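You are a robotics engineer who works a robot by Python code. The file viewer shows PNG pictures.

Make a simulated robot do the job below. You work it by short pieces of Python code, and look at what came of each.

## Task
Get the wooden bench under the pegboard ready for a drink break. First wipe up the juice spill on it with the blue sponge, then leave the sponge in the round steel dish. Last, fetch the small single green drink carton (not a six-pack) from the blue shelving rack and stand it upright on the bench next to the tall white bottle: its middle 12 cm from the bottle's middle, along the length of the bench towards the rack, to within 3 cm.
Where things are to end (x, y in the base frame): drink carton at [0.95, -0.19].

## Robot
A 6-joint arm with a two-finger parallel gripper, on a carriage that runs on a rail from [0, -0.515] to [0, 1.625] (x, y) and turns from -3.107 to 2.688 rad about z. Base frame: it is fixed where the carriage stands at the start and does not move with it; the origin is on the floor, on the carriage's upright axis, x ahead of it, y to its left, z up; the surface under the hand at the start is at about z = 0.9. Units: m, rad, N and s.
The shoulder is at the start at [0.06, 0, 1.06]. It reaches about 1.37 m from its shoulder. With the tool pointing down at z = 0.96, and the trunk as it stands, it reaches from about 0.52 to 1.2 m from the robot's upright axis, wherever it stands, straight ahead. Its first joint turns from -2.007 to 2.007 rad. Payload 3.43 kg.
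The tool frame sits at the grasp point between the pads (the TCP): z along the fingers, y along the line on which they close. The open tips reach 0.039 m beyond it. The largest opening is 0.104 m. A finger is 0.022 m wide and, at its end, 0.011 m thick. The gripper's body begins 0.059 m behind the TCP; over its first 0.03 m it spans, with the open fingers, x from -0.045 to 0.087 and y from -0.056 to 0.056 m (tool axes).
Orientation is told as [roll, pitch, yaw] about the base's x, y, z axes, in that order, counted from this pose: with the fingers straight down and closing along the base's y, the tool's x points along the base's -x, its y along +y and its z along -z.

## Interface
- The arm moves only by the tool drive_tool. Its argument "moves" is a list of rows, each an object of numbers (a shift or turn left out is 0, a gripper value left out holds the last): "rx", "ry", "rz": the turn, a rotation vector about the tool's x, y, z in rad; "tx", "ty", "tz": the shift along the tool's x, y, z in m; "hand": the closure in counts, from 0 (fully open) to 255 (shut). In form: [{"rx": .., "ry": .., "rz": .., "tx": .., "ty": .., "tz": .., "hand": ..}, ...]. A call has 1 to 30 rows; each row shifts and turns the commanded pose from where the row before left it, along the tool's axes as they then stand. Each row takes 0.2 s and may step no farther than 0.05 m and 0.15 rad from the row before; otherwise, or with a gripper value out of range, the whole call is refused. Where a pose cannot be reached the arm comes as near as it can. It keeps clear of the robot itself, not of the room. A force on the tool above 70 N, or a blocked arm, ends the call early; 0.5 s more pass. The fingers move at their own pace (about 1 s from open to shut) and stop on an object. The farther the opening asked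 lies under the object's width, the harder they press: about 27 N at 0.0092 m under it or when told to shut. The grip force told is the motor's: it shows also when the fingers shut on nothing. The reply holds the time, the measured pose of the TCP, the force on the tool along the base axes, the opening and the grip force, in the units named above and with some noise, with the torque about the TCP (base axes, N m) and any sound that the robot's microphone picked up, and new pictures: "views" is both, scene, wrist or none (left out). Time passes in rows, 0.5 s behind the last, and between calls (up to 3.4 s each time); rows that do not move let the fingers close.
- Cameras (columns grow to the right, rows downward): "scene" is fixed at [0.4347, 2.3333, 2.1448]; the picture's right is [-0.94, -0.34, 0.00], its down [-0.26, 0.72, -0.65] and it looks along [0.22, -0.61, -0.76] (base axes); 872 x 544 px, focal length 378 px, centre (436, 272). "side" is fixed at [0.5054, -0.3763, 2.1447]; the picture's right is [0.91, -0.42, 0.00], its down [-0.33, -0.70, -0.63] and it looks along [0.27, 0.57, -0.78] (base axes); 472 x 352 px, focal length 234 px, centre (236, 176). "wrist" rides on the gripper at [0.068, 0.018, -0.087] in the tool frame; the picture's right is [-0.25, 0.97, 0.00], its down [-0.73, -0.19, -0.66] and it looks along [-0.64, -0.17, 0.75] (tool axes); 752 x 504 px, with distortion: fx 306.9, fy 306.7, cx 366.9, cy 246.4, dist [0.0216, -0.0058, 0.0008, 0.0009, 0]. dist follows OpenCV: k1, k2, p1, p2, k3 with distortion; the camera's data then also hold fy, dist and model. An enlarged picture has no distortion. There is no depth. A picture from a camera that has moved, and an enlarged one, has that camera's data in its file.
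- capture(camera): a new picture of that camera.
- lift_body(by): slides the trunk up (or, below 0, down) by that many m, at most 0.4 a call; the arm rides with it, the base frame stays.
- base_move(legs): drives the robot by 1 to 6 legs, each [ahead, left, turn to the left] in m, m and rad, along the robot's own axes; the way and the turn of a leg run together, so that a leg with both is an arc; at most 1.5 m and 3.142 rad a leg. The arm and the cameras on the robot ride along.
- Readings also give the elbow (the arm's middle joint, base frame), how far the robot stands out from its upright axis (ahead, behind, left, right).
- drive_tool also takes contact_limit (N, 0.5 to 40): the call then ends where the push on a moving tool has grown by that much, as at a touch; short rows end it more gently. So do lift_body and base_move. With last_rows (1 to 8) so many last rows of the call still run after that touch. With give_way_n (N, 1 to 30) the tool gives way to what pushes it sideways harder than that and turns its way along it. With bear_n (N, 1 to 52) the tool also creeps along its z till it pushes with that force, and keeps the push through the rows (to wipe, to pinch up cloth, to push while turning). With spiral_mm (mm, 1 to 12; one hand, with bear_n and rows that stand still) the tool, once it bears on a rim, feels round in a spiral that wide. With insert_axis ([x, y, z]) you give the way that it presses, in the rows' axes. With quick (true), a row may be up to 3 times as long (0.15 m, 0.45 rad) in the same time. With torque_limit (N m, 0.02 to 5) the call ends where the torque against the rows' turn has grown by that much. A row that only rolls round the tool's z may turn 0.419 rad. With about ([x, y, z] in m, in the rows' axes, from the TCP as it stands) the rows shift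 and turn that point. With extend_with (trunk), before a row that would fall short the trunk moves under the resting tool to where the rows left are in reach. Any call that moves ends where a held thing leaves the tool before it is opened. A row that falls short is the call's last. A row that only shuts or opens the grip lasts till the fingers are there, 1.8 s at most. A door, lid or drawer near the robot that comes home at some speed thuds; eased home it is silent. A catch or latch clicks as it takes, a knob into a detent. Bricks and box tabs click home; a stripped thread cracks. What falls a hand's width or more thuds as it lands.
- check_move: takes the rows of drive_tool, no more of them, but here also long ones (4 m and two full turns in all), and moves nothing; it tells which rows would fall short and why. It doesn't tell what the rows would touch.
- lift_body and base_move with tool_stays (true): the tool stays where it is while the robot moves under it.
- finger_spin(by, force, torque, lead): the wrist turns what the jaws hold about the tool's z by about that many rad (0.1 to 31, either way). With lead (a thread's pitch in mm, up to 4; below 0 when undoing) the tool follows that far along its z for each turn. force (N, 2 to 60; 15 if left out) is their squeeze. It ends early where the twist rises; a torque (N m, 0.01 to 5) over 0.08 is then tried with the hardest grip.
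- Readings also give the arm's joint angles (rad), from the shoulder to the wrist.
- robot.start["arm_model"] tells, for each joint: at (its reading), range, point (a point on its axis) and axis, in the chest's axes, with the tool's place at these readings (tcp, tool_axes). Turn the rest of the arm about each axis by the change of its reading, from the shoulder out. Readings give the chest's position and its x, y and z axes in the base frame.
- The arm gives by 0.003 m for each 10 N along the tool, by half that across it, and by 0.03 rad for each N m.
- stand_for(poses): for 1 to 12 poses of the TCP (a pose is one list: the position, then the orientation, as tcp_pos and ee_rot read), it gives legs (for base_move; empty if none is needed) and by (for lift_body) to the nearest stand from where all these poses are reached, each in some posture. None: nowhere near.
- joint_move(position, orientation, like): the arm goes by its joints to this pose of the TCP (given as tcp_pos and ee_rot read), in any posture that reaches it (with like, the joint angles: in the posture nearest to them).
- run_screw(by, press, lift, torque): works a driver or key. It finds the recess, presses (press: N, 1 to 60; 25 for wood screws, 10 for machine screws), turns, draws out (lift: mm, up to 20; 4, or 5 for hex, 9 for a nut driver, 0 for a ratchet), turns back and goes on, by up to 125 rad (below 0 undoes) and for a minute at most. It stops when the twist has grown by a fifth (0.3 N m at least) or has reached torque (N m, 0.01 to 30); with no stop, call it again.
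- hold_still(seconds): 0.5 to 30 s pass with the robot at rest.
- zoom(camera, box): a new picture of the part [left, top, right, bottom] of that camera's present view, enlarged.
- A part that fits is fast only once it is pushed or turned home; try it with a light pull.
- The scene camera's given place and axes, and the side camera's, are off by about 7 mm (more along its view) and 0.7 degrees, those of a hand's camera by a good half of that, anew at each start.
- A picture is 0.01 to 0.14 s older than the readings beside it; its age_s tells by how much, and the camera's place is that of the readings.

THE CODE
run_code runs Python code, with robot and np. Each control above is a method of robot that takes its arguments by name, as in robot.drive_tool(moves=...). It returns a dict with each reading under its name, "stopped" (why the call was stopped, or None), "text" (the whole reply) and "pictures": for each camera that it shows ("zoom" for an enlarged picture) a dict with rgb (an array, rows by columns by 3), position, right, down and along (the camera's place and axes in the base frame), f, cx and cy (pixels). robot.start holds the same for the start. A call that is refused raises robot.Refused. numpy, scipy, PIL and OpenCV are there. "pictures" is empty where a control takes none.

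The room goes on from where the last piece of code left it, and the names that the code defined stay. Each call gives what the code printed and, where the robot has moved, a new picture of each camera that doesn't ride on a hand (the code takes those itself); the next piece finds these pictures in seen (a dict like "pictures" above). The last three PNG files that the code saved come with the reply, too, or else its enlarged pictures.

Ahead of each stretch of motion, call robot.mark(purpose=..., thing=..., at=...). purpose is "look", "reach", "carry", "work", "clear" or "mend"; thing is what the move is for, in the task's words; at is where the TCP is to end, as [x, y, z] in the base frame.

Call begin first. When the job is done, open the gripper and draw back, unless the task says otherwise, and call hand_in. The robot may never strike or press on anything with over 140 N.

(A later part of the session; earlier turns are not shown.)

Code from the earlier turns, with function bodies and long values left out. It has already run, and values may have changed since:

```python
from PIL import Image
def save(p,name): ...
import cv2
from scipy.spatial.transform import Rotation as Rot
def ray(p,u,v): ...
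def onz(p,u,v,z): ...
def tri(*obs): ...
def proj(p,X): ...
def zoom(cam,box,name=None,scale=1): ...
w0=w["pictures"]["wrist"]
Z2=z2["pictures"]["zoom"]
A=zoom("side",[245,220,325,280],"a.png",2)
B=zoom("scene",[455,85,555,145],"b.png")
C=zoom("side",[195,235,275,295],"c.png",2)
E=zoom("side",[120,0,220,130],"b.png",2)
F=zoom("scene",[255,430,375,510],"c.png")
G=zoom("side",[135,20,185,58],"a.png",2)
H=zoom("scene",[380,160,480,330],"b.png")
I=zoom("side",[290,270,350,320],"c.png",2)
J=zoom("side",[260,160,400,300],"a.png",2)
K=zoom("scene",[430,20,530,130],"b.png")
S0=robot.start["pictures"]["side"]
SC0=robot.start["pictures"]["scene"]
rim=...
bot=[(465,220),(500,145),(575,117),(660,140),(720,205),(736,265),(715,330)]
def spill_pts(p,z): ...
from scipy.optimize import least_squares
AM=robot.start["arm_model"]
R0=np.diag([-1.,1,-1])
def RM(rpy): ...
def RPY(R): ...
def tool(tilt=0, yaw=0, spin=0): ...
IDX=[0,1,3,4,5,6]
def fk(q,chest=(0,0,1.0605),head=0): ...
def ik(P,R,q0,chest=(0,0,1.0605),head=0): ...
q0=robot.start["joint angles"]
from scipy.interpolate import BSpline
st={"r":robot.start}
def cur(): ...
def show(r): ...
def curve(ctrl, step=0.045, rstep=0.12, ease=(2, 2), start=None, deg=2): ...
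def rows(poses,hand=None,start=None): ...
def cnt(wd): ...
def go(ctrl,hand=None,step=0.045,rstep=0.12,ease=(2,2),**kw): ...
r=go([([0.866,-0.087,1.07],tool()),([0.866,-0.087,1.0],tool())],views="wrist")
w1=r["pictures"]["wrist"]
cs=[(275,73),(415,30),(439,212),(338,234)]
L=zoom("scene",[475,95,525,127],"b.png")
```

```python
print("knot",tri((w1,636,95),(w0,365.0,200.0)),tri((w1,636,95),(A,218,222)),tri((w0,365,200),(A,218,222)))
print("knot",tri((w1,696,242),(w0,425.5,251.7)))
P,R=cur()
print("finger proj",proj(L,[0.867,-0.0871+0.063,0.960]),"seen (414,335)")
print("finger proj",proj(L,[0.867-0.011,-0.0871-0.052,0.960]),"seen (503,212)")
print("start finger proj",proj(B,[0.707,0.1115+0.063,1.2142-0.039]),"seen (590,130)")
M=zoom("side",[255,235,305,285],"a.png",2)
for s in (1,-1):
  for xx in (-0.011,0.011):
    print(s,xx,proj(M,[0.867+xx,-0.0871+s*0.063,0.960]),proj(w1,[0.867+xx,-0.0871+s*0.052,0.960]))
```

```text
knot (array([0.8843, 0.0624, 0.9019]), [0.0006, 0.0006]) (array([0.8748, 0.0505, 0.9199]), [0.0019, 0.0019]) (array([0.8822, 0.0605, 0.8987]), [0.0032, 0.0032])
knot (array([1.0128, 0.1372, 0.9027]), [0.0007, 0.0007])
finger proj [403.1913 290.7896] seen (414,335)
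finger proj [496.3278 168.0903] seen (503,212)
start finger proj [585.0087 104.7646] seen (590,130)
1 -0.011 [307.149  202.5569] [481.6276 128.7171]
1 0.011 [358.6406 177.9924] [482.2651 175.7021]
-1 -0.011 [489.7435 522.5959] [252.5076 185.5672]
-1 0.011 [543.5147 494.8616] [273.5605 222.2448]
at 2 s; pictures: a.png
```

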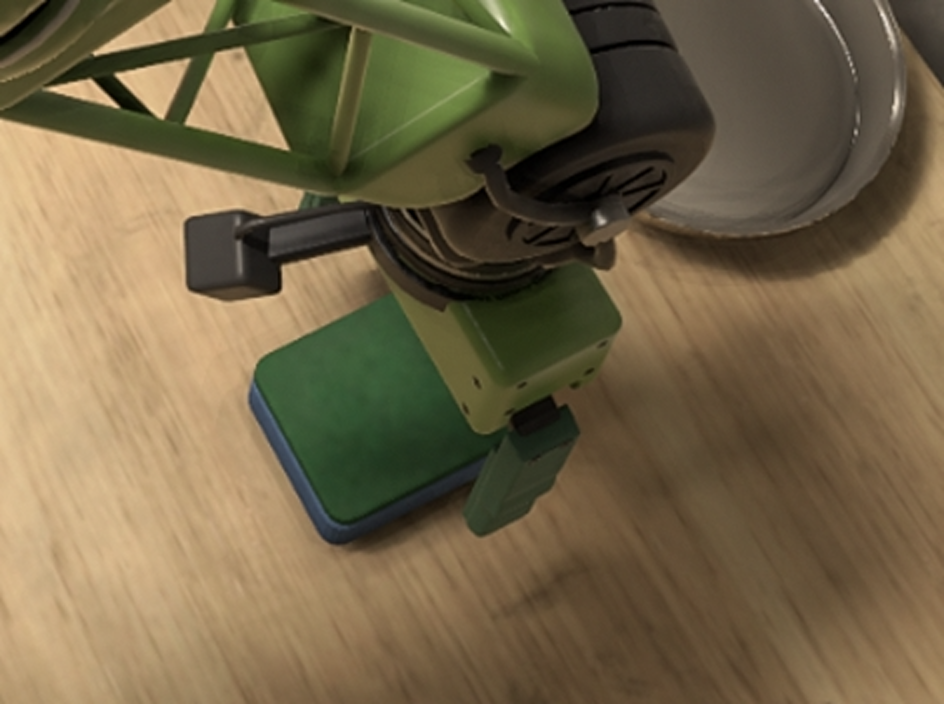

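```python
robot.mark(purpose="reach",thing="blue sponge",at=[0.868,-0.086,0.952])
ps=curve([([0.868,-0.086,0.952],tool())],step=0.025,ease=(1,1))
rw=rows(ps,hand=cnt(0.086))+[dict(hand=cnt(0.058))]
r=show(robot.drive_tool(moves=rw,views="wrist"))
save(r["pictures"]["wrist"],"a.png")
L=zoom("scene",[475,95,525,127],"b.png")
```

```text
stopped: None | t 4.2 tcp [0.8677, -0.0854, 0.9518] rot [0.0, 0.002, 0.0] F [0.8, 0.2, 0.0] M [0.0, 0.0, 0.02] w 0.0587 ff 2.0 q [0.105, 0.773, 0.0, 1.772, 0.0, 0.599, -0.105] base [-0.0015, 0.0002, -0.003] chest [-0.0002, -0.0, 1.0605]
at 4 s; pictures: scene, side, a.png, b.png
```

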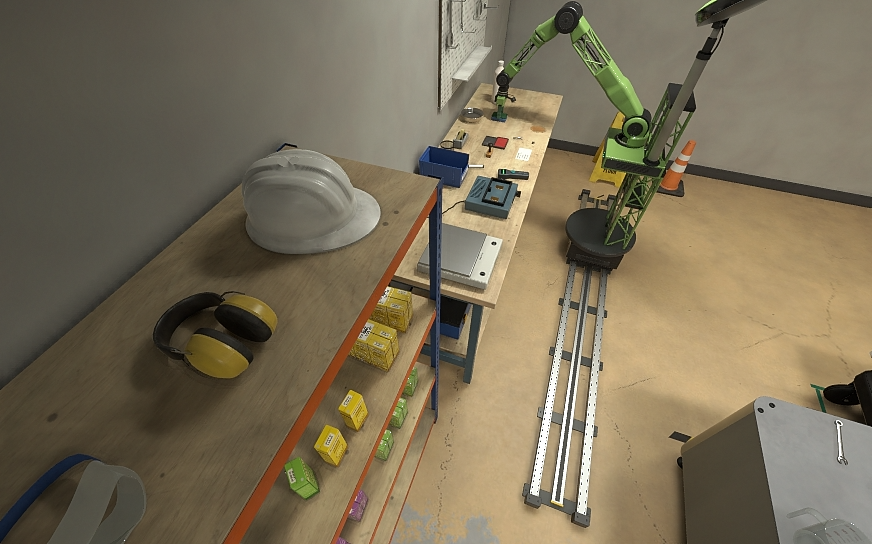

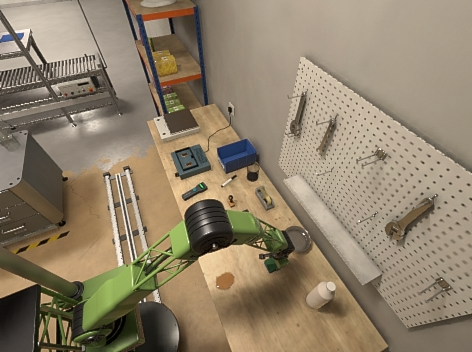

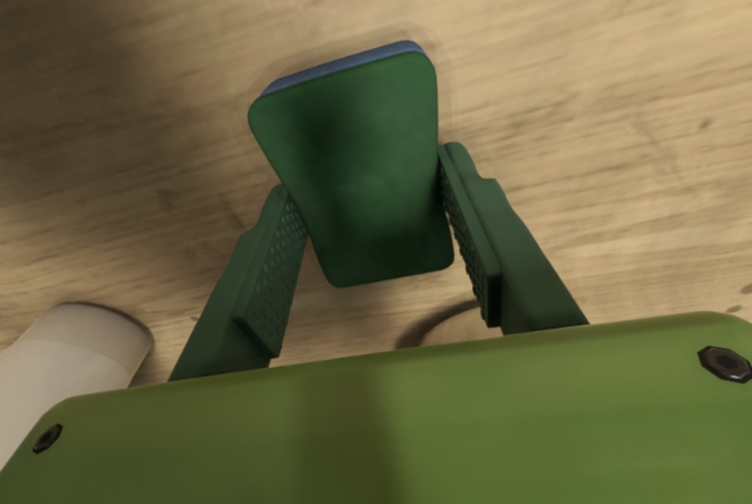

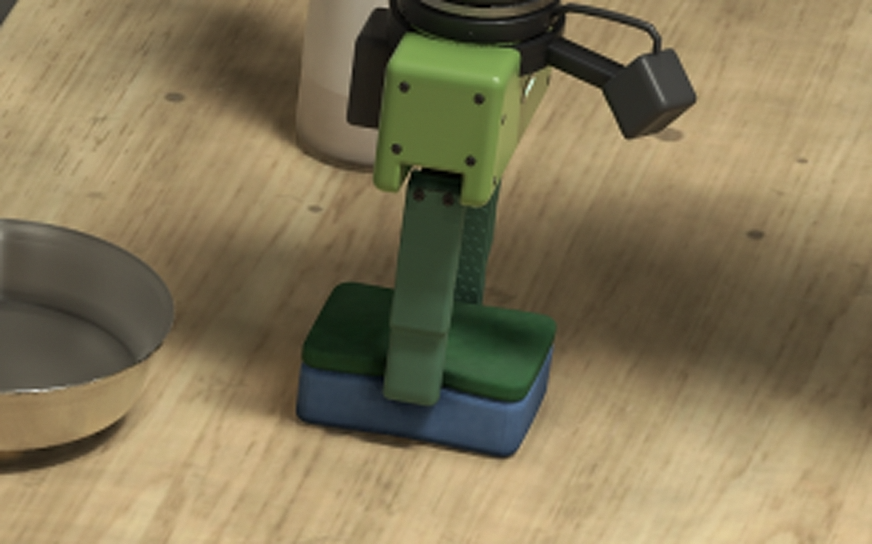

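```python
r=show(robot.drive_tool(moves=[dict(hand=cnt(0.046))],views="wrist"))
save(r["pictures"]["wrist"],"a.png")
L=zoom("scene",[475,95,525,127],"b.png")
P=spill_pts(C,0.902);print(P.min(0),P.max(0),P.mean(0))
print([onz(w0,*q,0.902) for q in [(228,25),(200,44),(150,3)]], onz(w0,385,4,0.902),onz(C,312,92,0.902),onz(A,218,222,.902))
```

```text
stopped: None | t 5.0 tcp [0.8677, -0.0854, 0.9521] rot [0.0, 0.002, 0.0] F [-0.3, 0.3, 1.3] M [0.02, 0.01, 0.01] w 0.0476 ff 4.1 q [0.105, 0.773, 0.0, 1.772, 0.0, 0.599, -0.105] base [-0.0015, 0.0002, -0.003] chest [-0.0002, -0.0, 1.0605]
[ 0.5487 -0.0939  0.902 ] [ 0.6412 -0.0192  0.902 ] [ 0.5942 -0.0555  0.902 ]
[array([ 0.6391, -0.0218,  0.902 ]), array([ 0.6464, -0.0603,  0.902 ]), array([ 0.6035, -0.0882,  0.902 ])] [0.6638 0.1417 0.902 ] [0.6559 0.1364 0.902 ] [0.8784 0.0574 0.902 ]
at 5 s; pictures: scene, side, a.png, b.png
```

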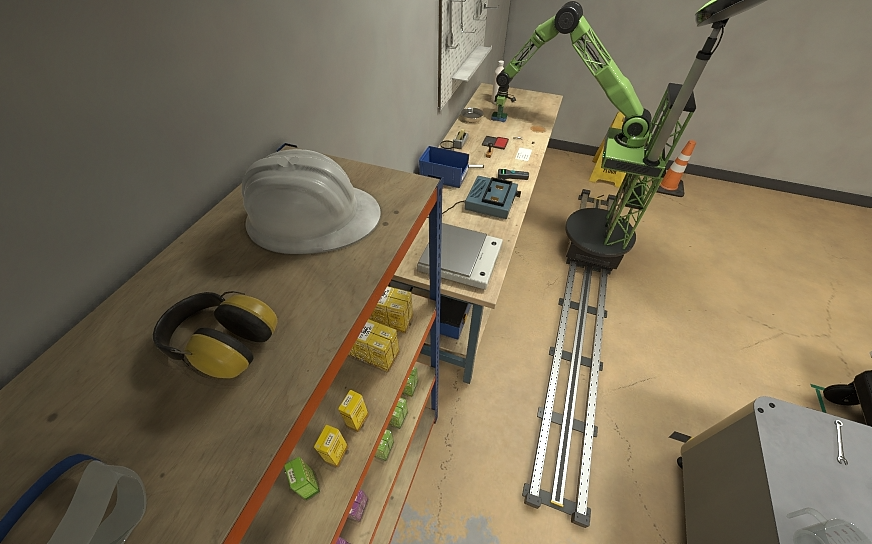

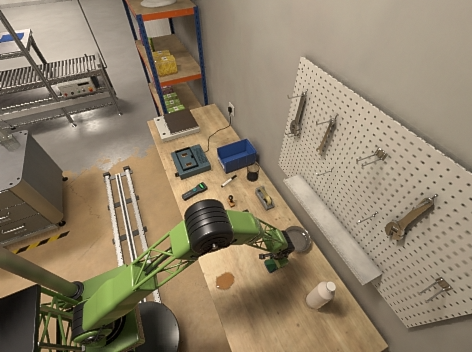

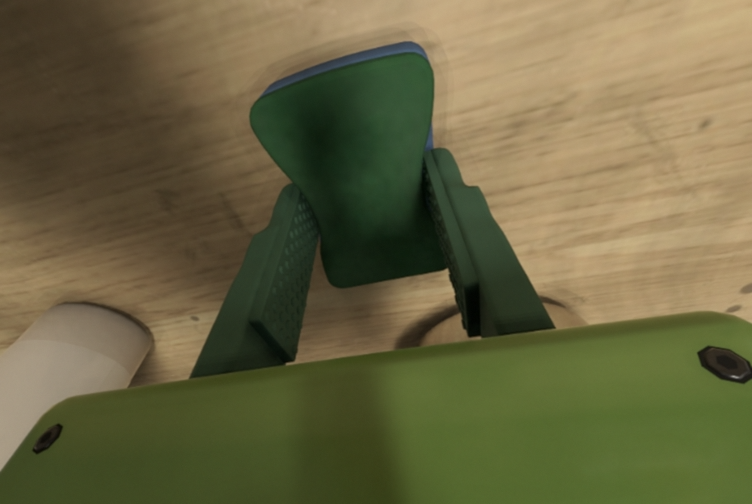

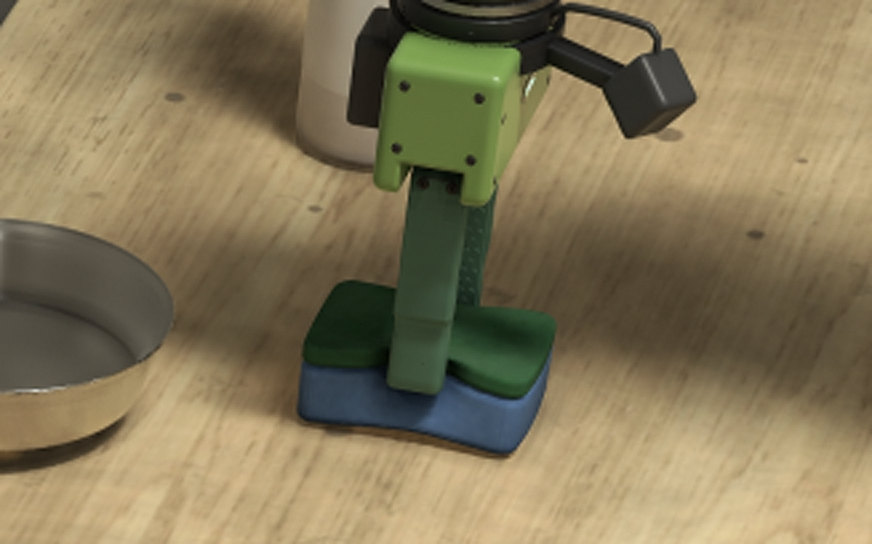

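```python
robot.mark(purpose="carry",thing="blue sponge",at=[0.615,-0.135,0.948])
r=go([([0.868,-0.086,1.0],tool()),([0.615,-0.135,1.0],tool()),([0.615,-0.135,0.957],tool())],step=0.04)
P,R=cur()
rw=rows([(np.array([0.615,-0.135,z]),tool()) for z in (0.953,0.950,0.948)])+[{}, {}, {}]
r=show(robot.drive_tool(moves=rw,views="wrist"))
save(r["pictures"]["wrist"],"a.png")
L=zoom("scene",[515,105,565,137],"b.png")
```

```text
stopped: None | t 7.5 tcp [0.6141, -0.1341, 0.9565] rot [0.0, -0.002, 0.0] F [-1.5, 0.7, -0.1] M [-0.04, -0.01, 0.02] w 0.0476 ff 4.4 q [0.239, 0.588, 0.0, 2.327, 0.002, 0.227, -0.241] base [-0.0015, 0.0002, -0.003] chest [-0.0004, -0.0, 1.0605]
stopped: None | t 8.7 tcp [0.6143, -0.134, 0.9494] rot [0.0, -0.002, 0.0] F [0.2, -0.1, 3.1] M [0.0, 0.0, -0.04] w 0.0476 ff 4.3 q [0.239, 0.6, 0.0, 2.327, -0.002, 0.213, -0.237] base [-0.0015, 0.0002, -0.003] chest [-0.0002, -0.0, 1.0605]
at 9 s; pictures: scene, side, a.png, b.png
```

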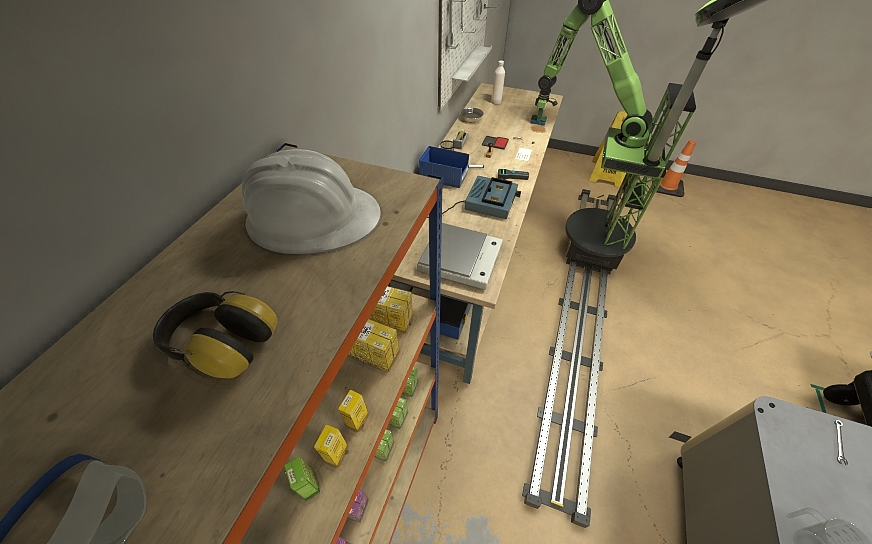

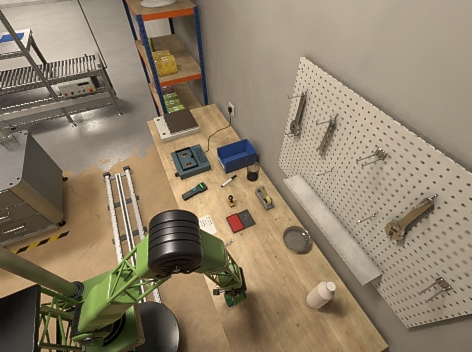

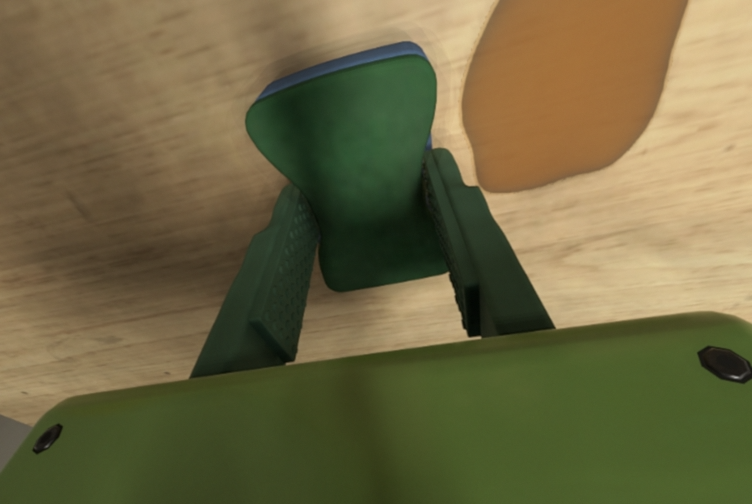

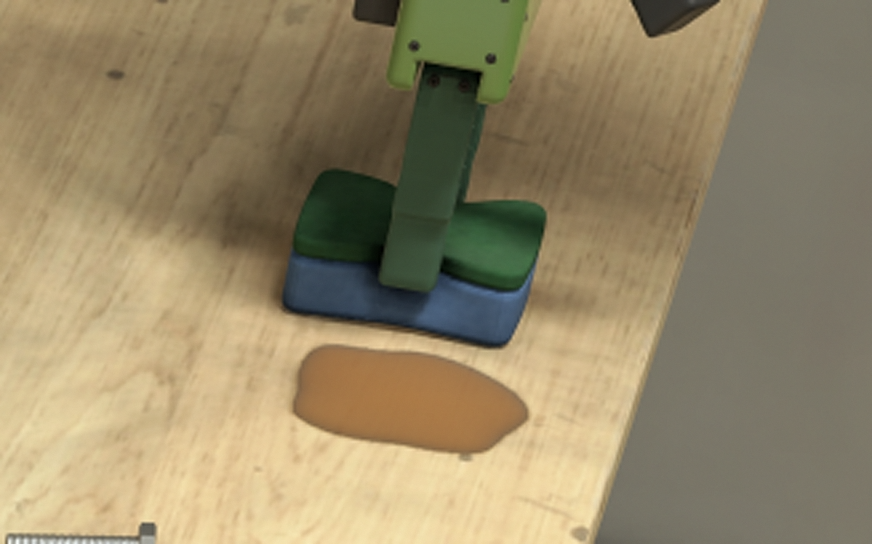

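```python
robot.mark(purpose="work",thing="juice spill",at=[0.615,0.025,0.949])
P,R=cur()
r=go([([0.615,0.025,P[2]],tool())],step=0.009,ease=(1,1),bear_n=4,views="wrist")
print(r["text"])
save(r["pictures"]["wrist"],"a.png")
L=zoom("scene",[512,112,562,144],"b.png")
M=zoom("side",[200,255,260,300],"c.png",2)
```

```text
stopped: None | t 12.9 tcp [0.6149, 0.0222, 0.9469] rot [-0.002, -0.002, 0.001] F [-0.9, -2.6, 2.6] M [-0.04, 0.02, 0.01] w 0.0476 ff 4.6 q [-0.042, 0.593, 0.0, 2.361, -0.017, 0.185, 0.058] base [-0.0015, 0.0002, -0.003] chest [-0.0003, -0.0, 1.0605]
clock: 12.9
tcp_pos: [0.6149, 0.0222, 0.9469]
ee_rot: [-0.002, -0.002, 0.001]
ft_force: [-0.9, -2.6, 2.6]
moment: [-0.04, 0.02, 0.01]
width: 0.0476
finger_force: 4.6
joint angles: [-0.042, 0.593, 0.0, 2.361, -0.017, 0.185, 0.058]
elbow: [0.4832, 0.018, 1.6059]
joints allow a turn about the tool's z of: [2.967, -2.967]
trunk travel left (down, up): [-0.675, 0.315]
robot x, y, heading: [-0.0015, 0.0002, -0.003]
stands out: [0.67, 0.296, 1.855, 0.745]
chest position: [-0.0003, -0.0, 1.0605]
chest axes: [[1.0, 0.0, 0.0001], [0.0, 1.0, 0.0], [-0.0001, 0.0, 1.0]]
at 13 s; pictures: scene, side, a.png, b.png, c.png
```

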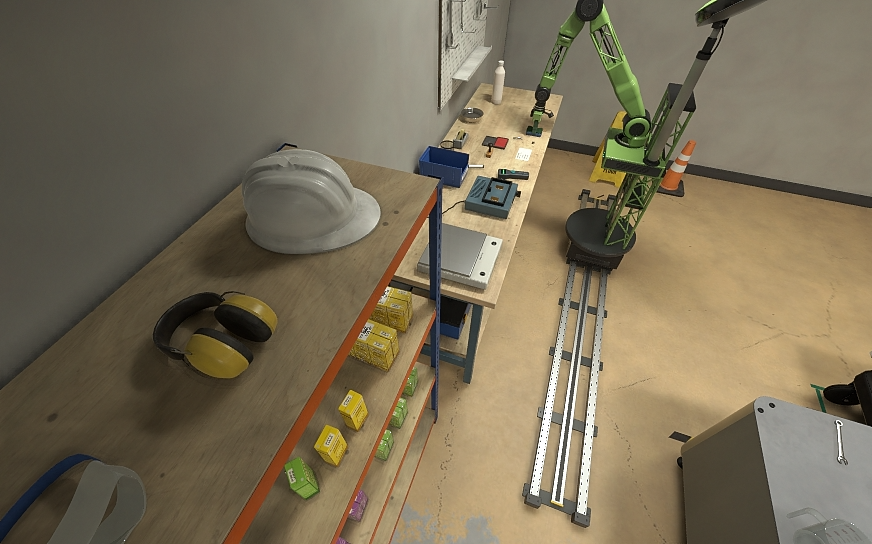

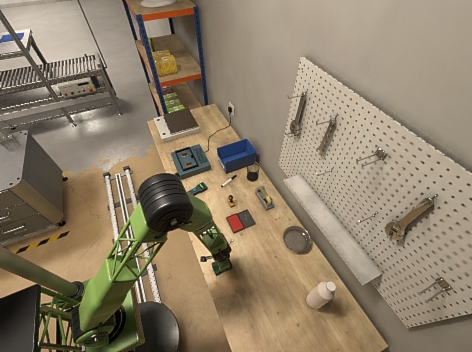

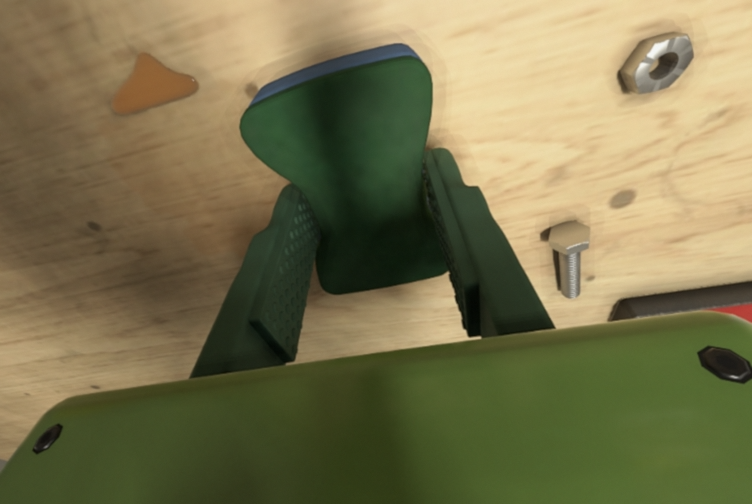

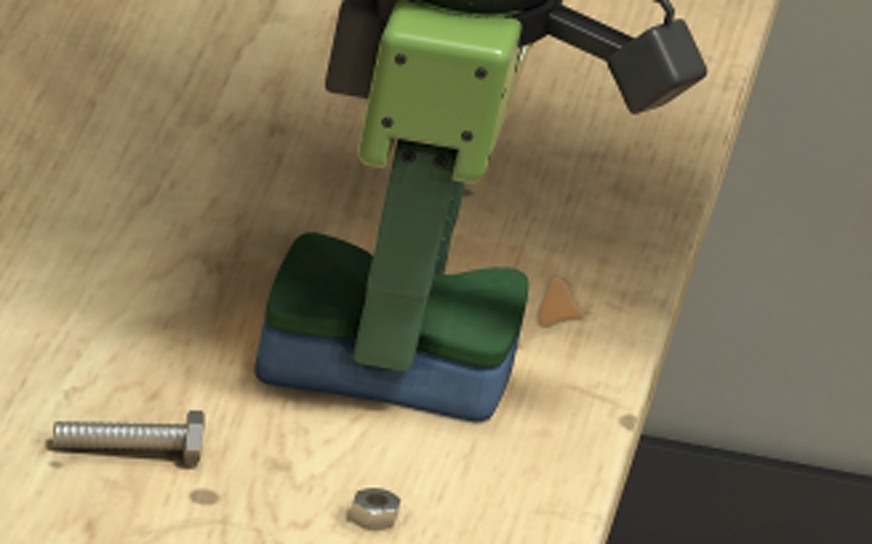

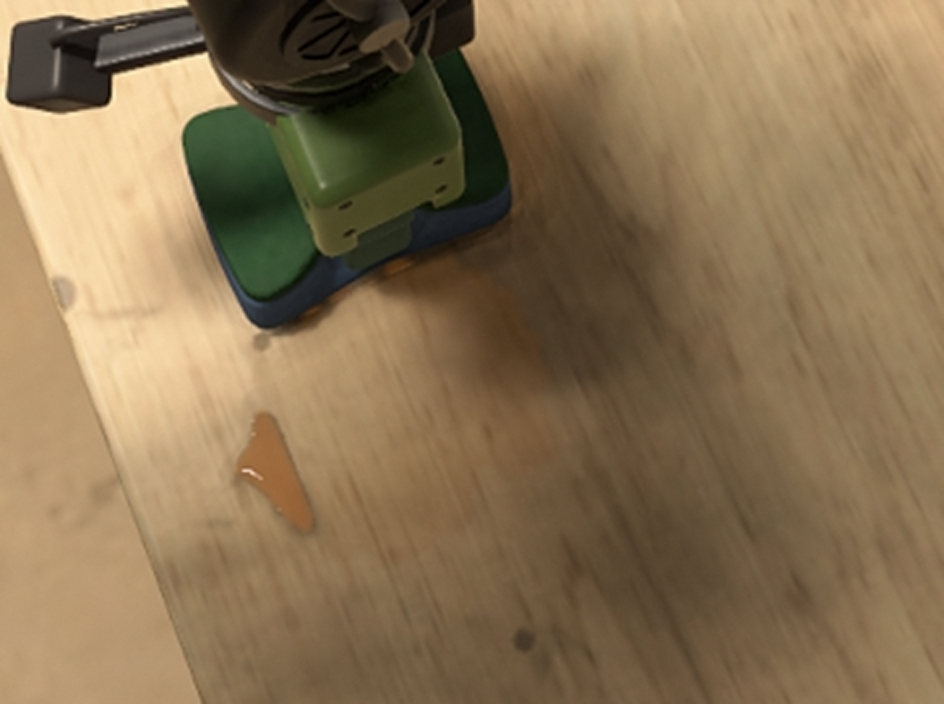

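```python
robot.mark(purpose="work",thing="juice spill",at=[0.583,-0.135,0.947])
P,R=cur();z=P[2]
r=go([([0.61,0.045,z],tool()),([0.58,0.04,z],tool()),([0.58,-0.02,z],tool()),([0.583,-0.135,z],tool())],step=0.009,ease=(1,1),bear_n=4,views="wrist")
save(r["pictures"]["wrist"],"a.png")
L=zoom("scene",[512,112,562,144],"b.png")
M=zoom("side",[200,255,260,300],"c.png",2)
```

```text
stopped: None | t 18.3 tcp [0.5827, -0.1337, 0.9464] rot [0.003, -0.002, 0.0] F [-0.2, 3.0, 3.8] M [0.12, 0.01, 0.02] w 0.0476 ff 4.1 q [0.251, 0.588, 0.0, 2.396, 0.023, 0.157, -0.274] base [-0.0015, 0.0002, -0.003] chest [-0.0003, 0.0001, 1.0605]
at 18 s; pictures: scene, side, a.png, b.png, c.png
```

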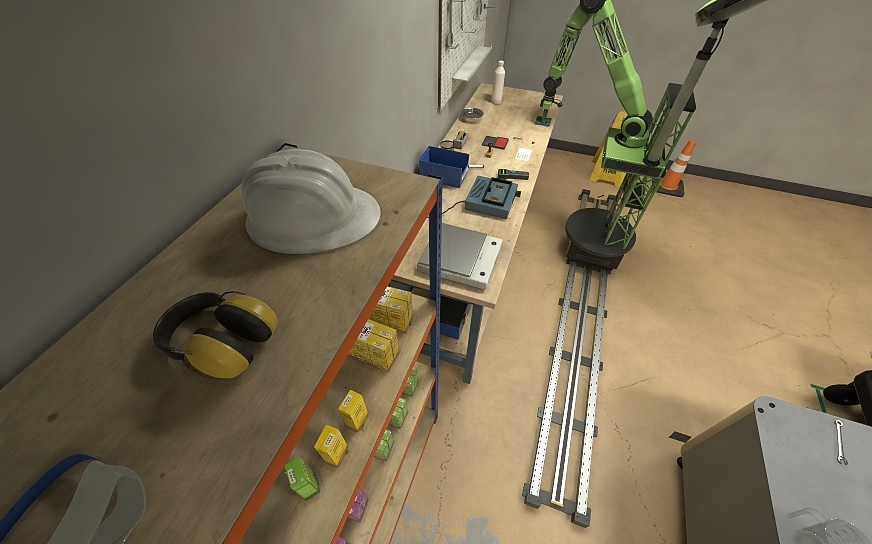

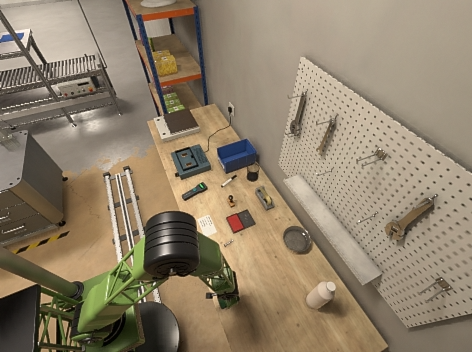

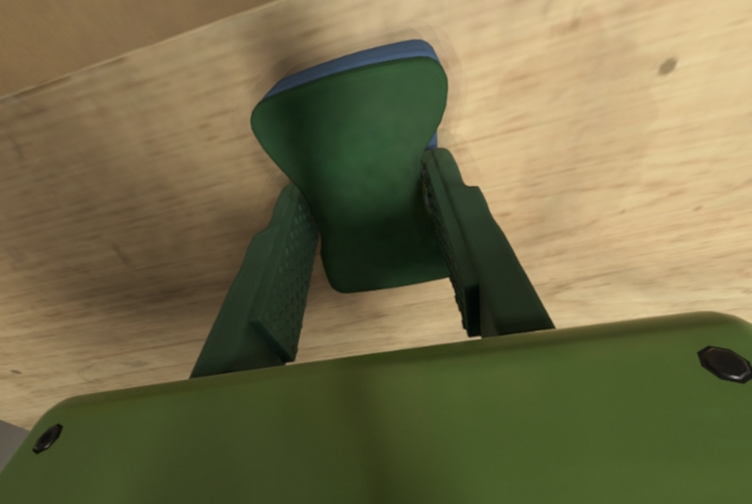

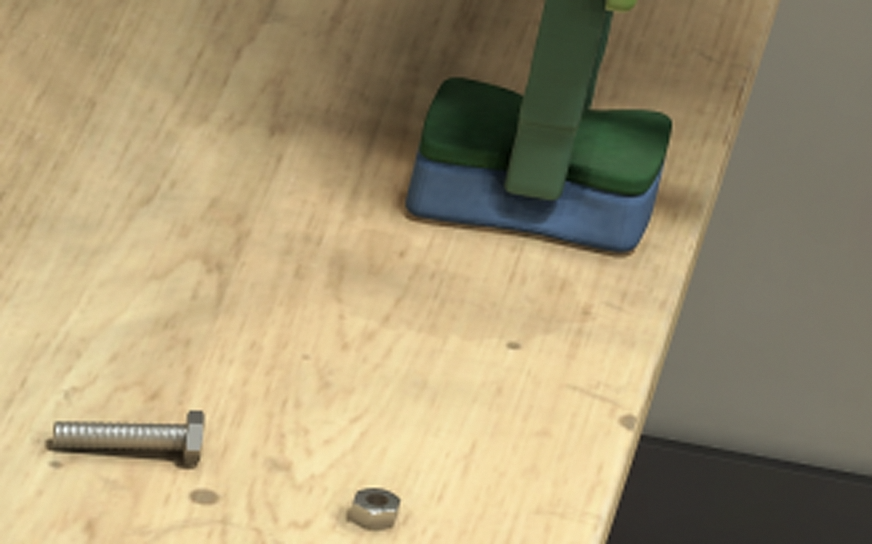

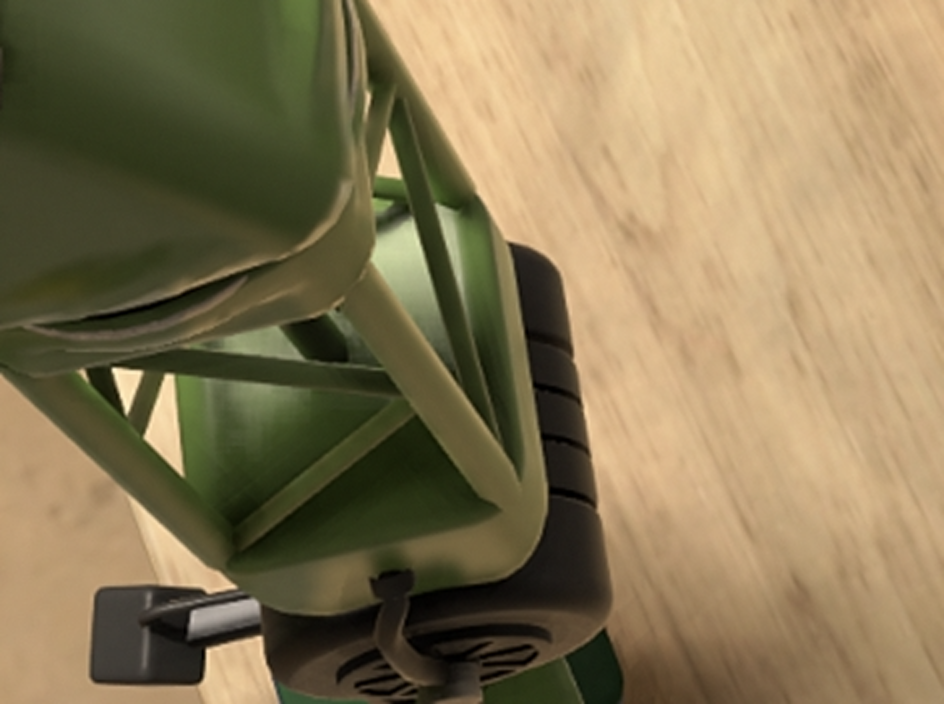

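```python
Lb=L
robot.mark(purpose="work",thing="juice spill",at=[0.612,0.04,0.947])
P,R=cur();z=P[2]
r=go([([0.60,-0.145,z],tool()),([0.612,-0.125,z],tool()),([0.612,-0.06,z],tool()),([0.612,0.04,z],tool())],step=0.009,ease=(1,1),bear_n=4,views="wrist")
save(r["pictures"]["wrist"],"a.png")
L=zoom("scene",[512,112,562,144],"b.png")
M=zoom("side",[200,255,260,300],"c.png",2)
```

```text
stopped: None | t 23.5 tcp [0.6118, 0.0403, 0.9468] rot [-0.003, 0.004, -0.003] F [-0.6, -2.4, 3.6] M [-0.1, 0.0, -0.06] w 0.0476 ff 4.2 q [-0.073, 0.595, 0.0, 2.361, -0.016, 0.19, 0.091] base [-0.0015, 0.0002, -0.003] chest [-0.0003, -0.0, 1.0605]
at 24 s; pictures: scene, side, a.png, b.png, c.png
```

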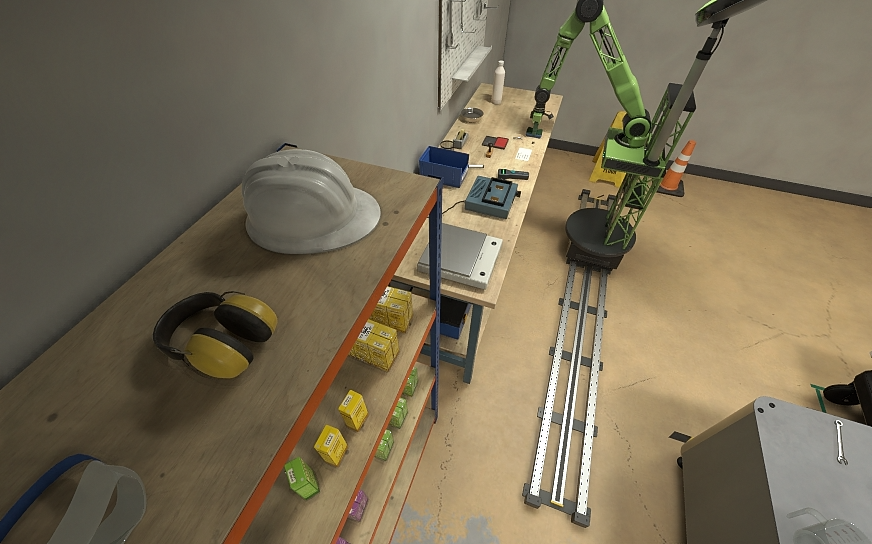

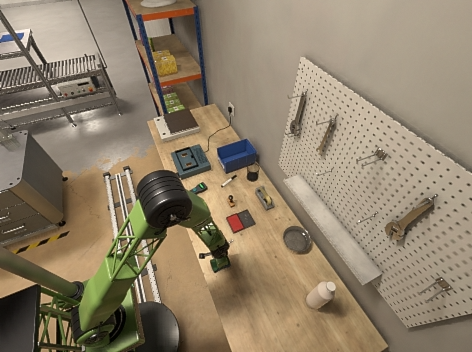

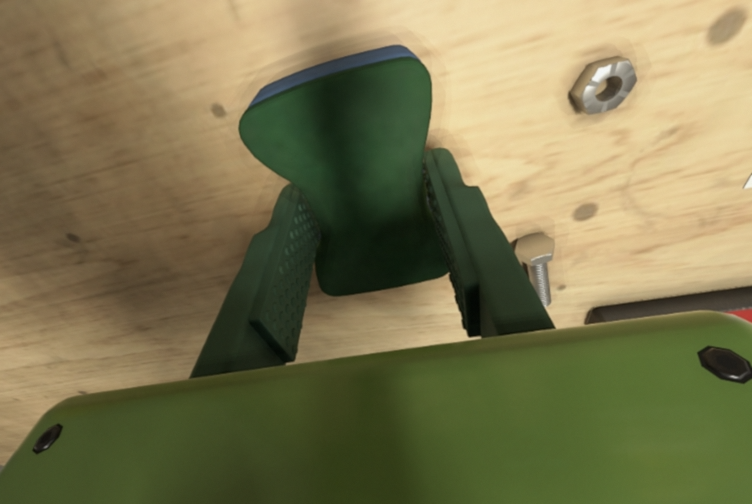

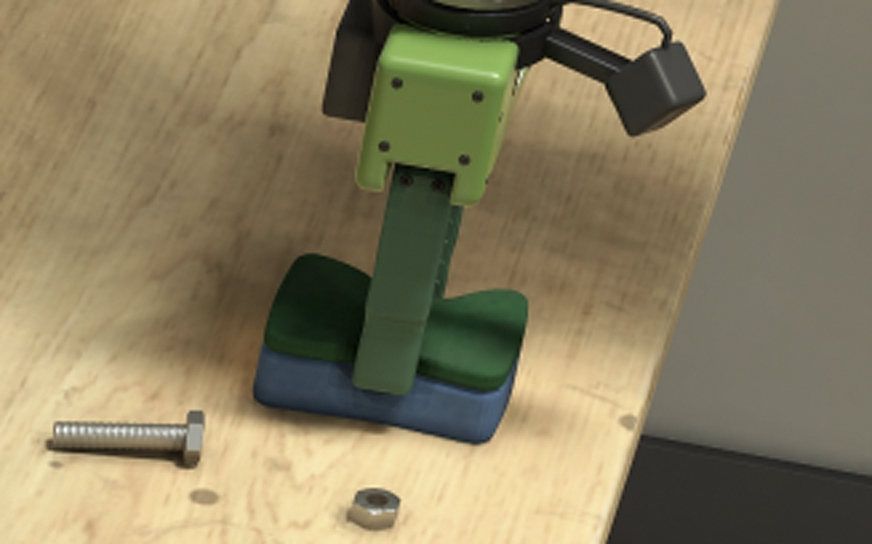

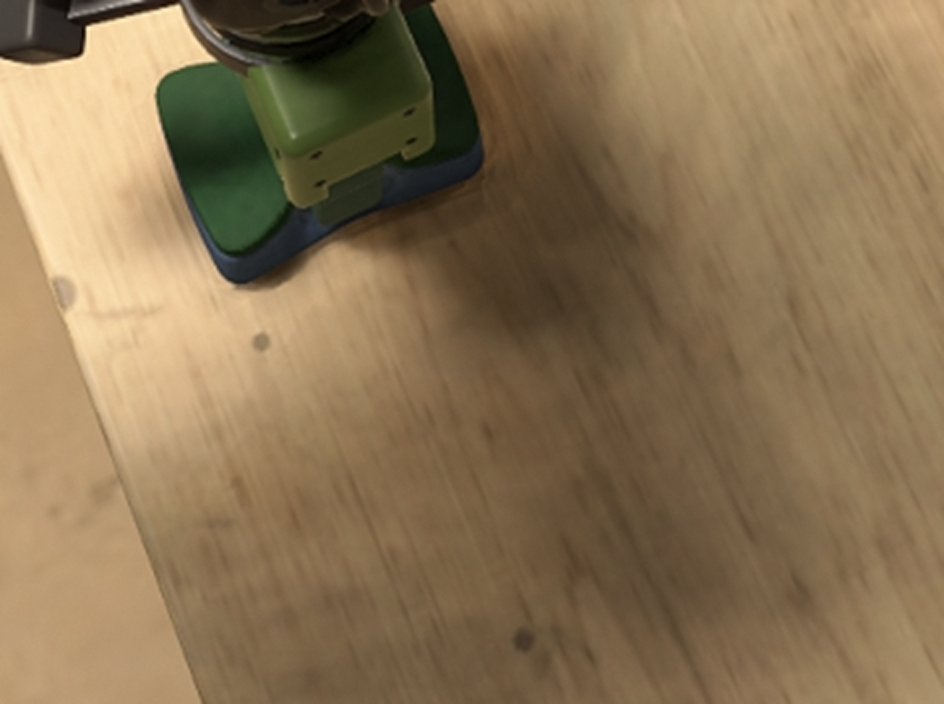

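```python
w2=r["pictures"]["wrist"]
def kind(p):
    pos=np.array(p["position"])
    if np.linalg.norm(pos-np.array(SC0["position"]))<1e-3: return 0
    if np.linalg.norm(pos-np.array(S0["position"]))<1e-3: return 1
    return 2
def corr(p,c):
    k=kind(p);c=c[6*k:6*k+6];Mx=np.array([p["right"],p["down"],p["along"]]).T
    M2=Mx@Rot.from_rotvec(c[3:]).as_matrix();q=dict(p)
    q["position"]=np.array(p["position"])+Mx@c[:3];q["right"],q["down"],q["along"]=M2.T
    return q
L1=zoom.__globals__["L"]
OBS={
"kA":[(w1,636,95),(w0,365,200),(A,218,222)],
"kB":[(w1,696,242),(w0,425.5,251.7),(J,200,298)],
"kbolt":[(C,312,92),(B,589,508),(w0,385,4),(w2,585,211)],
"nut":[(C,191,156),(B,682,510),(w2,608,83)],
"k2":[(C,255,491),(B,758,423),(w2,218,109)],
"k3":[(M,524,639),(w2,72,238)],
"k4":[(C,146,95),(w2,726,25)],
"bolttip":[(C,452,65),(B,507,473),(w0,383,76)],
"top":[(H,472,60),(E,292,82)],
"bench":[(H,645,463),(E,349,657)],
"btn":[(H,604,364),(E,408,650)],
"c1":[(F,229,238),(G,316,325)],
"c2":[(F,329,183),(G,288,350)],
"cap":[(I,631,228),(Z2,396,53)],
"l1":[(J,241,93),(K,376,286)],"l2":[(J,311,72),(K,298,290)],"l3":[(J,640,629),(K,495,126)],
"dish":[(A,611,221),(B,151,256),(w0,339.5,292.5)],
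}
KNOWN=[(B,590,130,[0.707,0.1115+0.063,1.2142-0.039]),(L,383,390,[0.6118,0.0403+0.0238+0.011,0.9468-0.039]),
 (w1,489,124,[0.867-0.011,-0.0871+0.052,0.960]),(w1,250,185,[0.867-0.011,-0.0871-0.052,0.960]),(w1,270,220,[0.867+0.011,-0.0871-0.052,0.960]),(w1,490,172,[0.867+0.011,-0.0871+0.052,0.960])]
def bundle(OBS,KNOWN):
    names=list(OBS);X0=np.array([tri(*OBS[n])[0] for n in names])
    pri=np.array([.007,.007,.01,.012,.012,.012]*2+[.004,.004,.005,.007,.007,.007])
    def f(x):
        c=x[:18];X=x[18:].reshape(-1,3);res=list(c/pri)
        for n,P in zip(names,X):
            for p,u,v in OBS[n]:
                o,d=ray(corr(p,c),u,v);e=P-o;res+=list((e-d*(e@d))/(0.001+0.0005*np.linalg.norm(e)))
        for p,u,v,P in KNOWN:
            o,d=ray(corr(p,c),u,v);e=np.array(P)-o;res+=list((e-d*(e@d))/0.002)
        for n in ("kA","kB","kbolt","k2","k3","k4"): res.append((X[names.index(n)][2]-0.902)/0.002)
        res.append((X[names.index("bench")][2]-0.902)/0.003)
        return np.array(res)
    s=least_squares(f,np.r_[np.zeros(18),X0.ravel()],loss="soft_l1")
    return s.x[:18],dict(zip(names,s.x[18:].reshape(-1,3))),s.cost
CC,XX,cost=bundle(OBS,KNOWN);print(cost,CC.reshape(3,6))
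for n,v in XX.items(): print(n,v,tri(*[(corr(p,CC),u,vv) for p,u,vv in OBS[n]])[1])
def circ(P):
    P=np.array(P)[:,:2];M_=np.c_[2*P,np.ones(len(P))];s=np.linalg.lstsq(M_,(P**2).sum(1),rcond=None)[0];return s[:2],np.sqrt(s[2]+s[0]**2+s[1]**2)
print(circ([onz(corr(A,CC),*q,0.94) for q in rim]),circ([onz(corr(A,CC),*q,0.904) for q in bot]))
```

```text
12.340301730400562 [[-0.0018 -0.0041 -0.0025  0.0026  0.0012 -0.0049]
 [ 0.0001 -0.0022 -0.0016  0.0044  0.0033 -0.0004]
 [-0.0008  0.001   0.0014 -0.001   0.0035  0.0015]]
kA [0.8865 0.0626 0.9016] [0.0002, 0.0005, 0.0003]
kB [1.0156 0.1382 0.9024] [0.0008, 0.0009, 0.001]
kbolt [0.6645 0.1427 0.9003] [0.001, 0.0009, 0.0018, 0.0008]
nut [0.5993 0.1363 0.9055] [0.0003, 0.001, 0.0009]
k2 [ 0.5705 -0.0135  0.9009] [0.0005, 0.0007, 0.0005]
k3 [ 0.611  -0.13    0.9014] [0.0002, 0.0002]
k4 [0.591  0.174  0.9016] [0.0001, 0.0001]
bolttip [0.7285 0.1258 0.903 ] [0.0006, 0.0006, 0.0001]
top [0.6877 1.6061 1.6007] [0.0005, 0.0005]
bench [0.5156 1.4063 0.9013] [0.0004, 0.0004]
btn [0.6005 1.3104 0.9537] [0.0006, 0.0006]
c1 [0.8266 2.2391 1.2279] [0.0003, 0.0003]
c2 [0.8057 2.2134 1.2274] [0.0, 0.0]
cap [ 0.9495 -0.3148  1.1664] [0.0008, 0.0008]
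l1 [1.0322 0.1772 1.2407] [0.0007, 0.0007]
l2 [1.123  0.181  1.2235] [0.0006, 0.0006]
l3 [ 1.0288 -0.3657  1.2349] [0.0025, 0.0025]
dish [ 1.0426 -0.0268  0.9363] [0.0006, 0.0007, 0.0005]
(array([ 1.0427, -0.0257]), np.float64(0.07586748949449852)) (array([ 1.0467, -0.0238]), np.float64(0.06402381694974217))
at 24 s; pictures: none, as the robot has not moved
```

```python
robot.mark(purpose="carry",thing="blue sponge",at=[1.029,-0.025,0.965])
r=go([([0.62,0.04,1.015],tool()),([0.85,-0.02,1.025],tool(18)),([1.012,-0.025,1.014],tool(22))],step=0.04,ease=(2,3),views="wrist")
save(r["pictures"]["wrist"],"a.png")
L=zoom("scene",[440,55,560,140],"b.png")
M=zoom("side",[200,255,260,300],"c.png",2)
```

```text
stopped: None | t 26.7 tcp [1.0133, -0.0248, 1.0128] rot [0.003, -0.382, 0.0] F [-0.2, 0.1, -0.3] M [-0.04, 0.01, 0.0] w 0.0476 ff 4.6 q [0.028, 0.791, 0.0, 1.59, 0.031, 0.382, -0.056] base [-0.0015, 0.0002, -0.003] chest [-0.0002, -0.0, 1.0605]
at 27 s; pictures: scene, side, a.png, b.png, c.png
```

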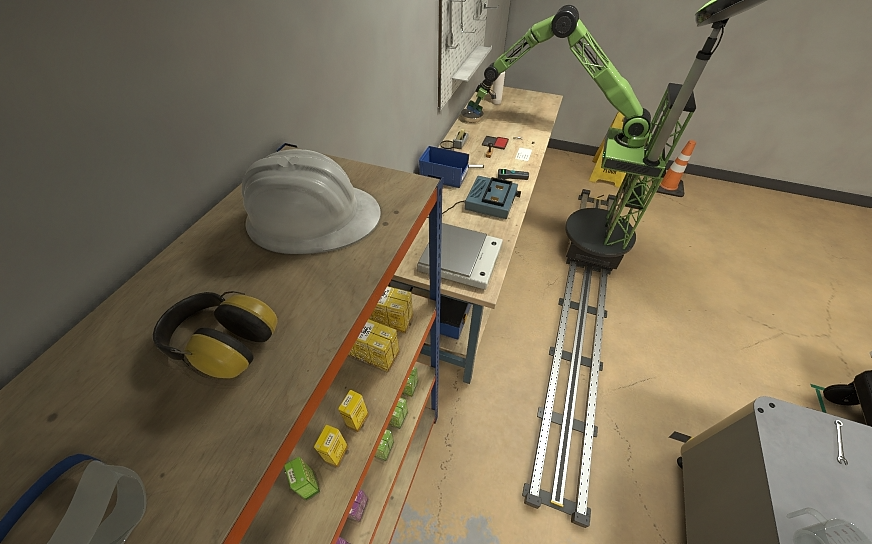

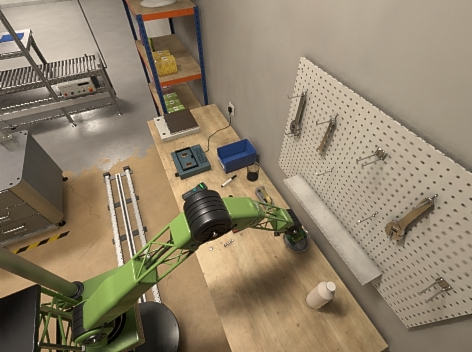

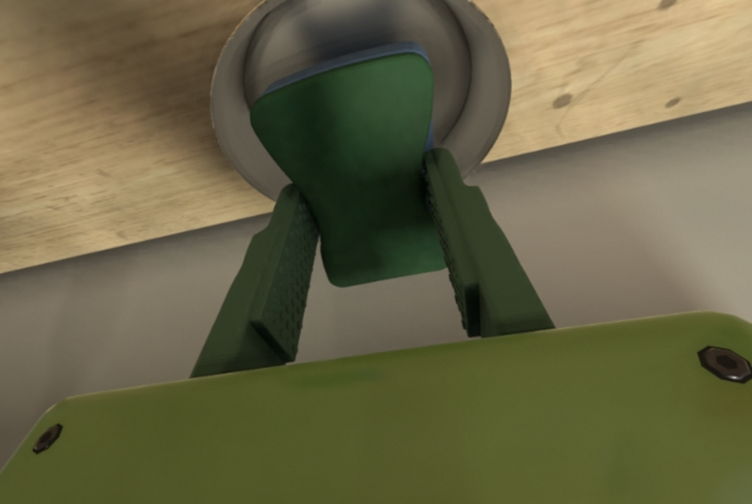

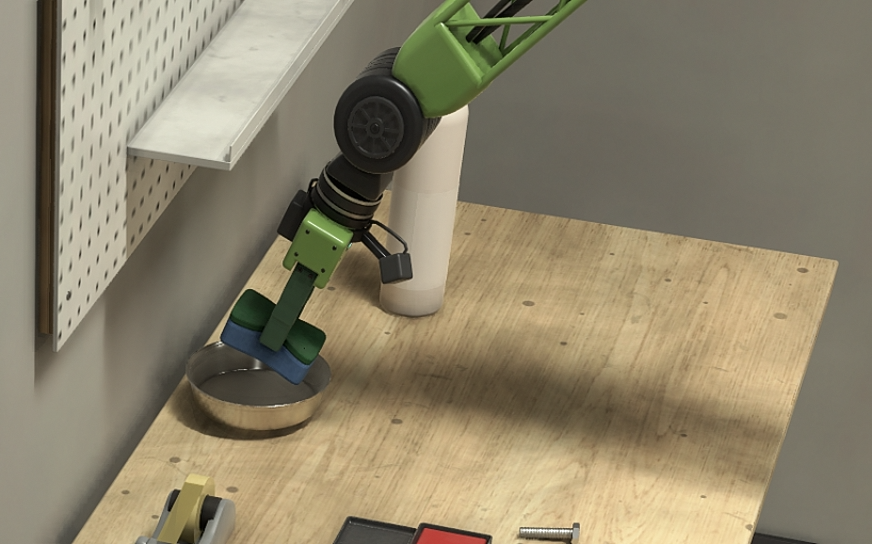

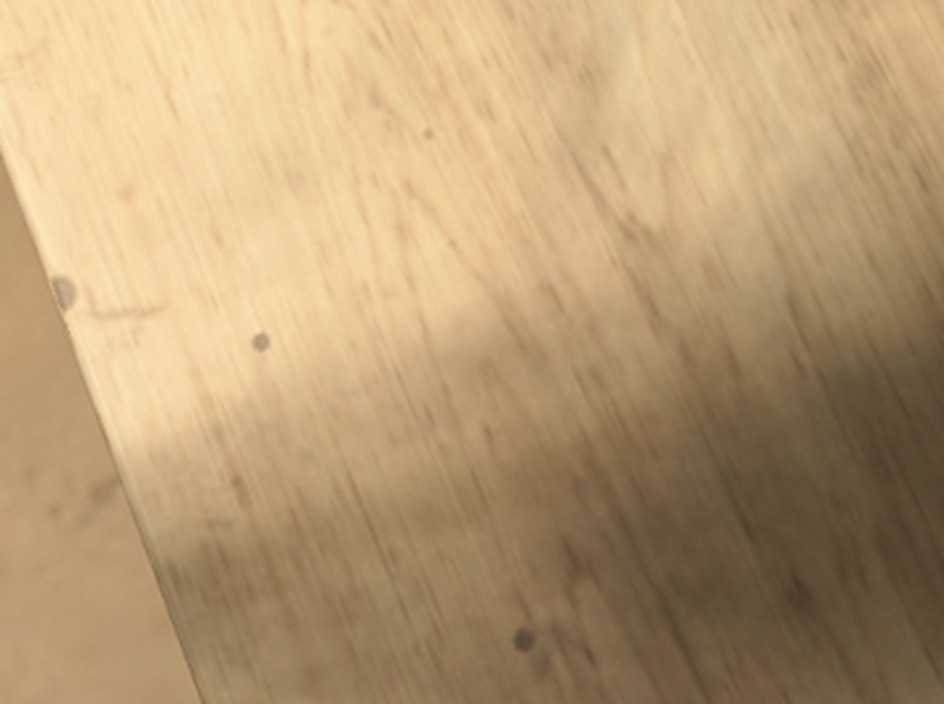

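```python
w3=r["pictures"]["wrist"]
pts=[(262,3),(225,48),(211,100),(222,150),(270,198),(470,2),(500,40),(511,90),(503,130),(480,165)]
for z in (0.934,0.938,0.942): print(circ([onz(corr(w3,CC),*q,z) for q in pts]))
Lc=corr(L,CC);P,R=cur();Wc=P-0.2145*R[:,2]
def ony(p,u,v,y):
    o,d=ray(p,u,v); return o+d*(y-o[1])/d[1]
print(Wc,[ony(Lc,u,v,0.015) for u,v in [(376,126),(334,122),(376,77),(376,173),(420,126)]])
print("sponge rear bottom",ony(Lc,297,384,0.008),"front bottom",ony(Lc,220,341,0.008))
```

```text
(array([ 1.0487, -0.0283]), np.float64(0.07966353353907783))
(array([ 1.0449, -0.0278]), np.float64(0.07729369236237411))
(array([ 1.041 , -0.0273]), np.float64(0.07492385118565781))
[ 0.9333 -0.0254  1.2118] [array([0.9378, 0.015 , 1.2097]), array([0.9779, 0.015 , 1.2075]), array([0.9428, 0.015 , 1.2517]), array([0.933 , 0.015 , 1.1682]), array([0.8968, 0.015 , 1.2155])]
sponge rear bottom [0.9918 0.008  0.9492] front bottom [1.0756 0.008  0.9794]
at 27 s; pictures: none, as the robot has not moved
```

```python
robot.mark(purpose="carry",thing="blue sponge",at=[1.032,-0.026,0.960])
r=go([([1.021,-0.026,0.972],tool(19)),([1.032,-0.026,0.960],tool(12))],step=0.014,rstep=0.05,ease=(1,2),views="wrist")
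save(r["pictures"]["wrist"],"a.png")
L=zoom("scene",[445,75,525,130],"b.png")
```

```text
stopped: None | t 28.5 tcp [1.0329, -0.0251, 0.962] rot [-0.002, -0.208, 0.001] F [-0.7, -0.6, 3.8] M [0.0, 0.06, -0.02] w 0.0476 ff 4.5 q [0.028, 0.89, 0.0, 1.449, 0.007, 0.595, -0.035] base [-0.0015, 0.0002, -0.003] chest [-0.0002, 0.0001, 1.0605]
at 28 s; pictures: scene, side, a.png, b.png
```

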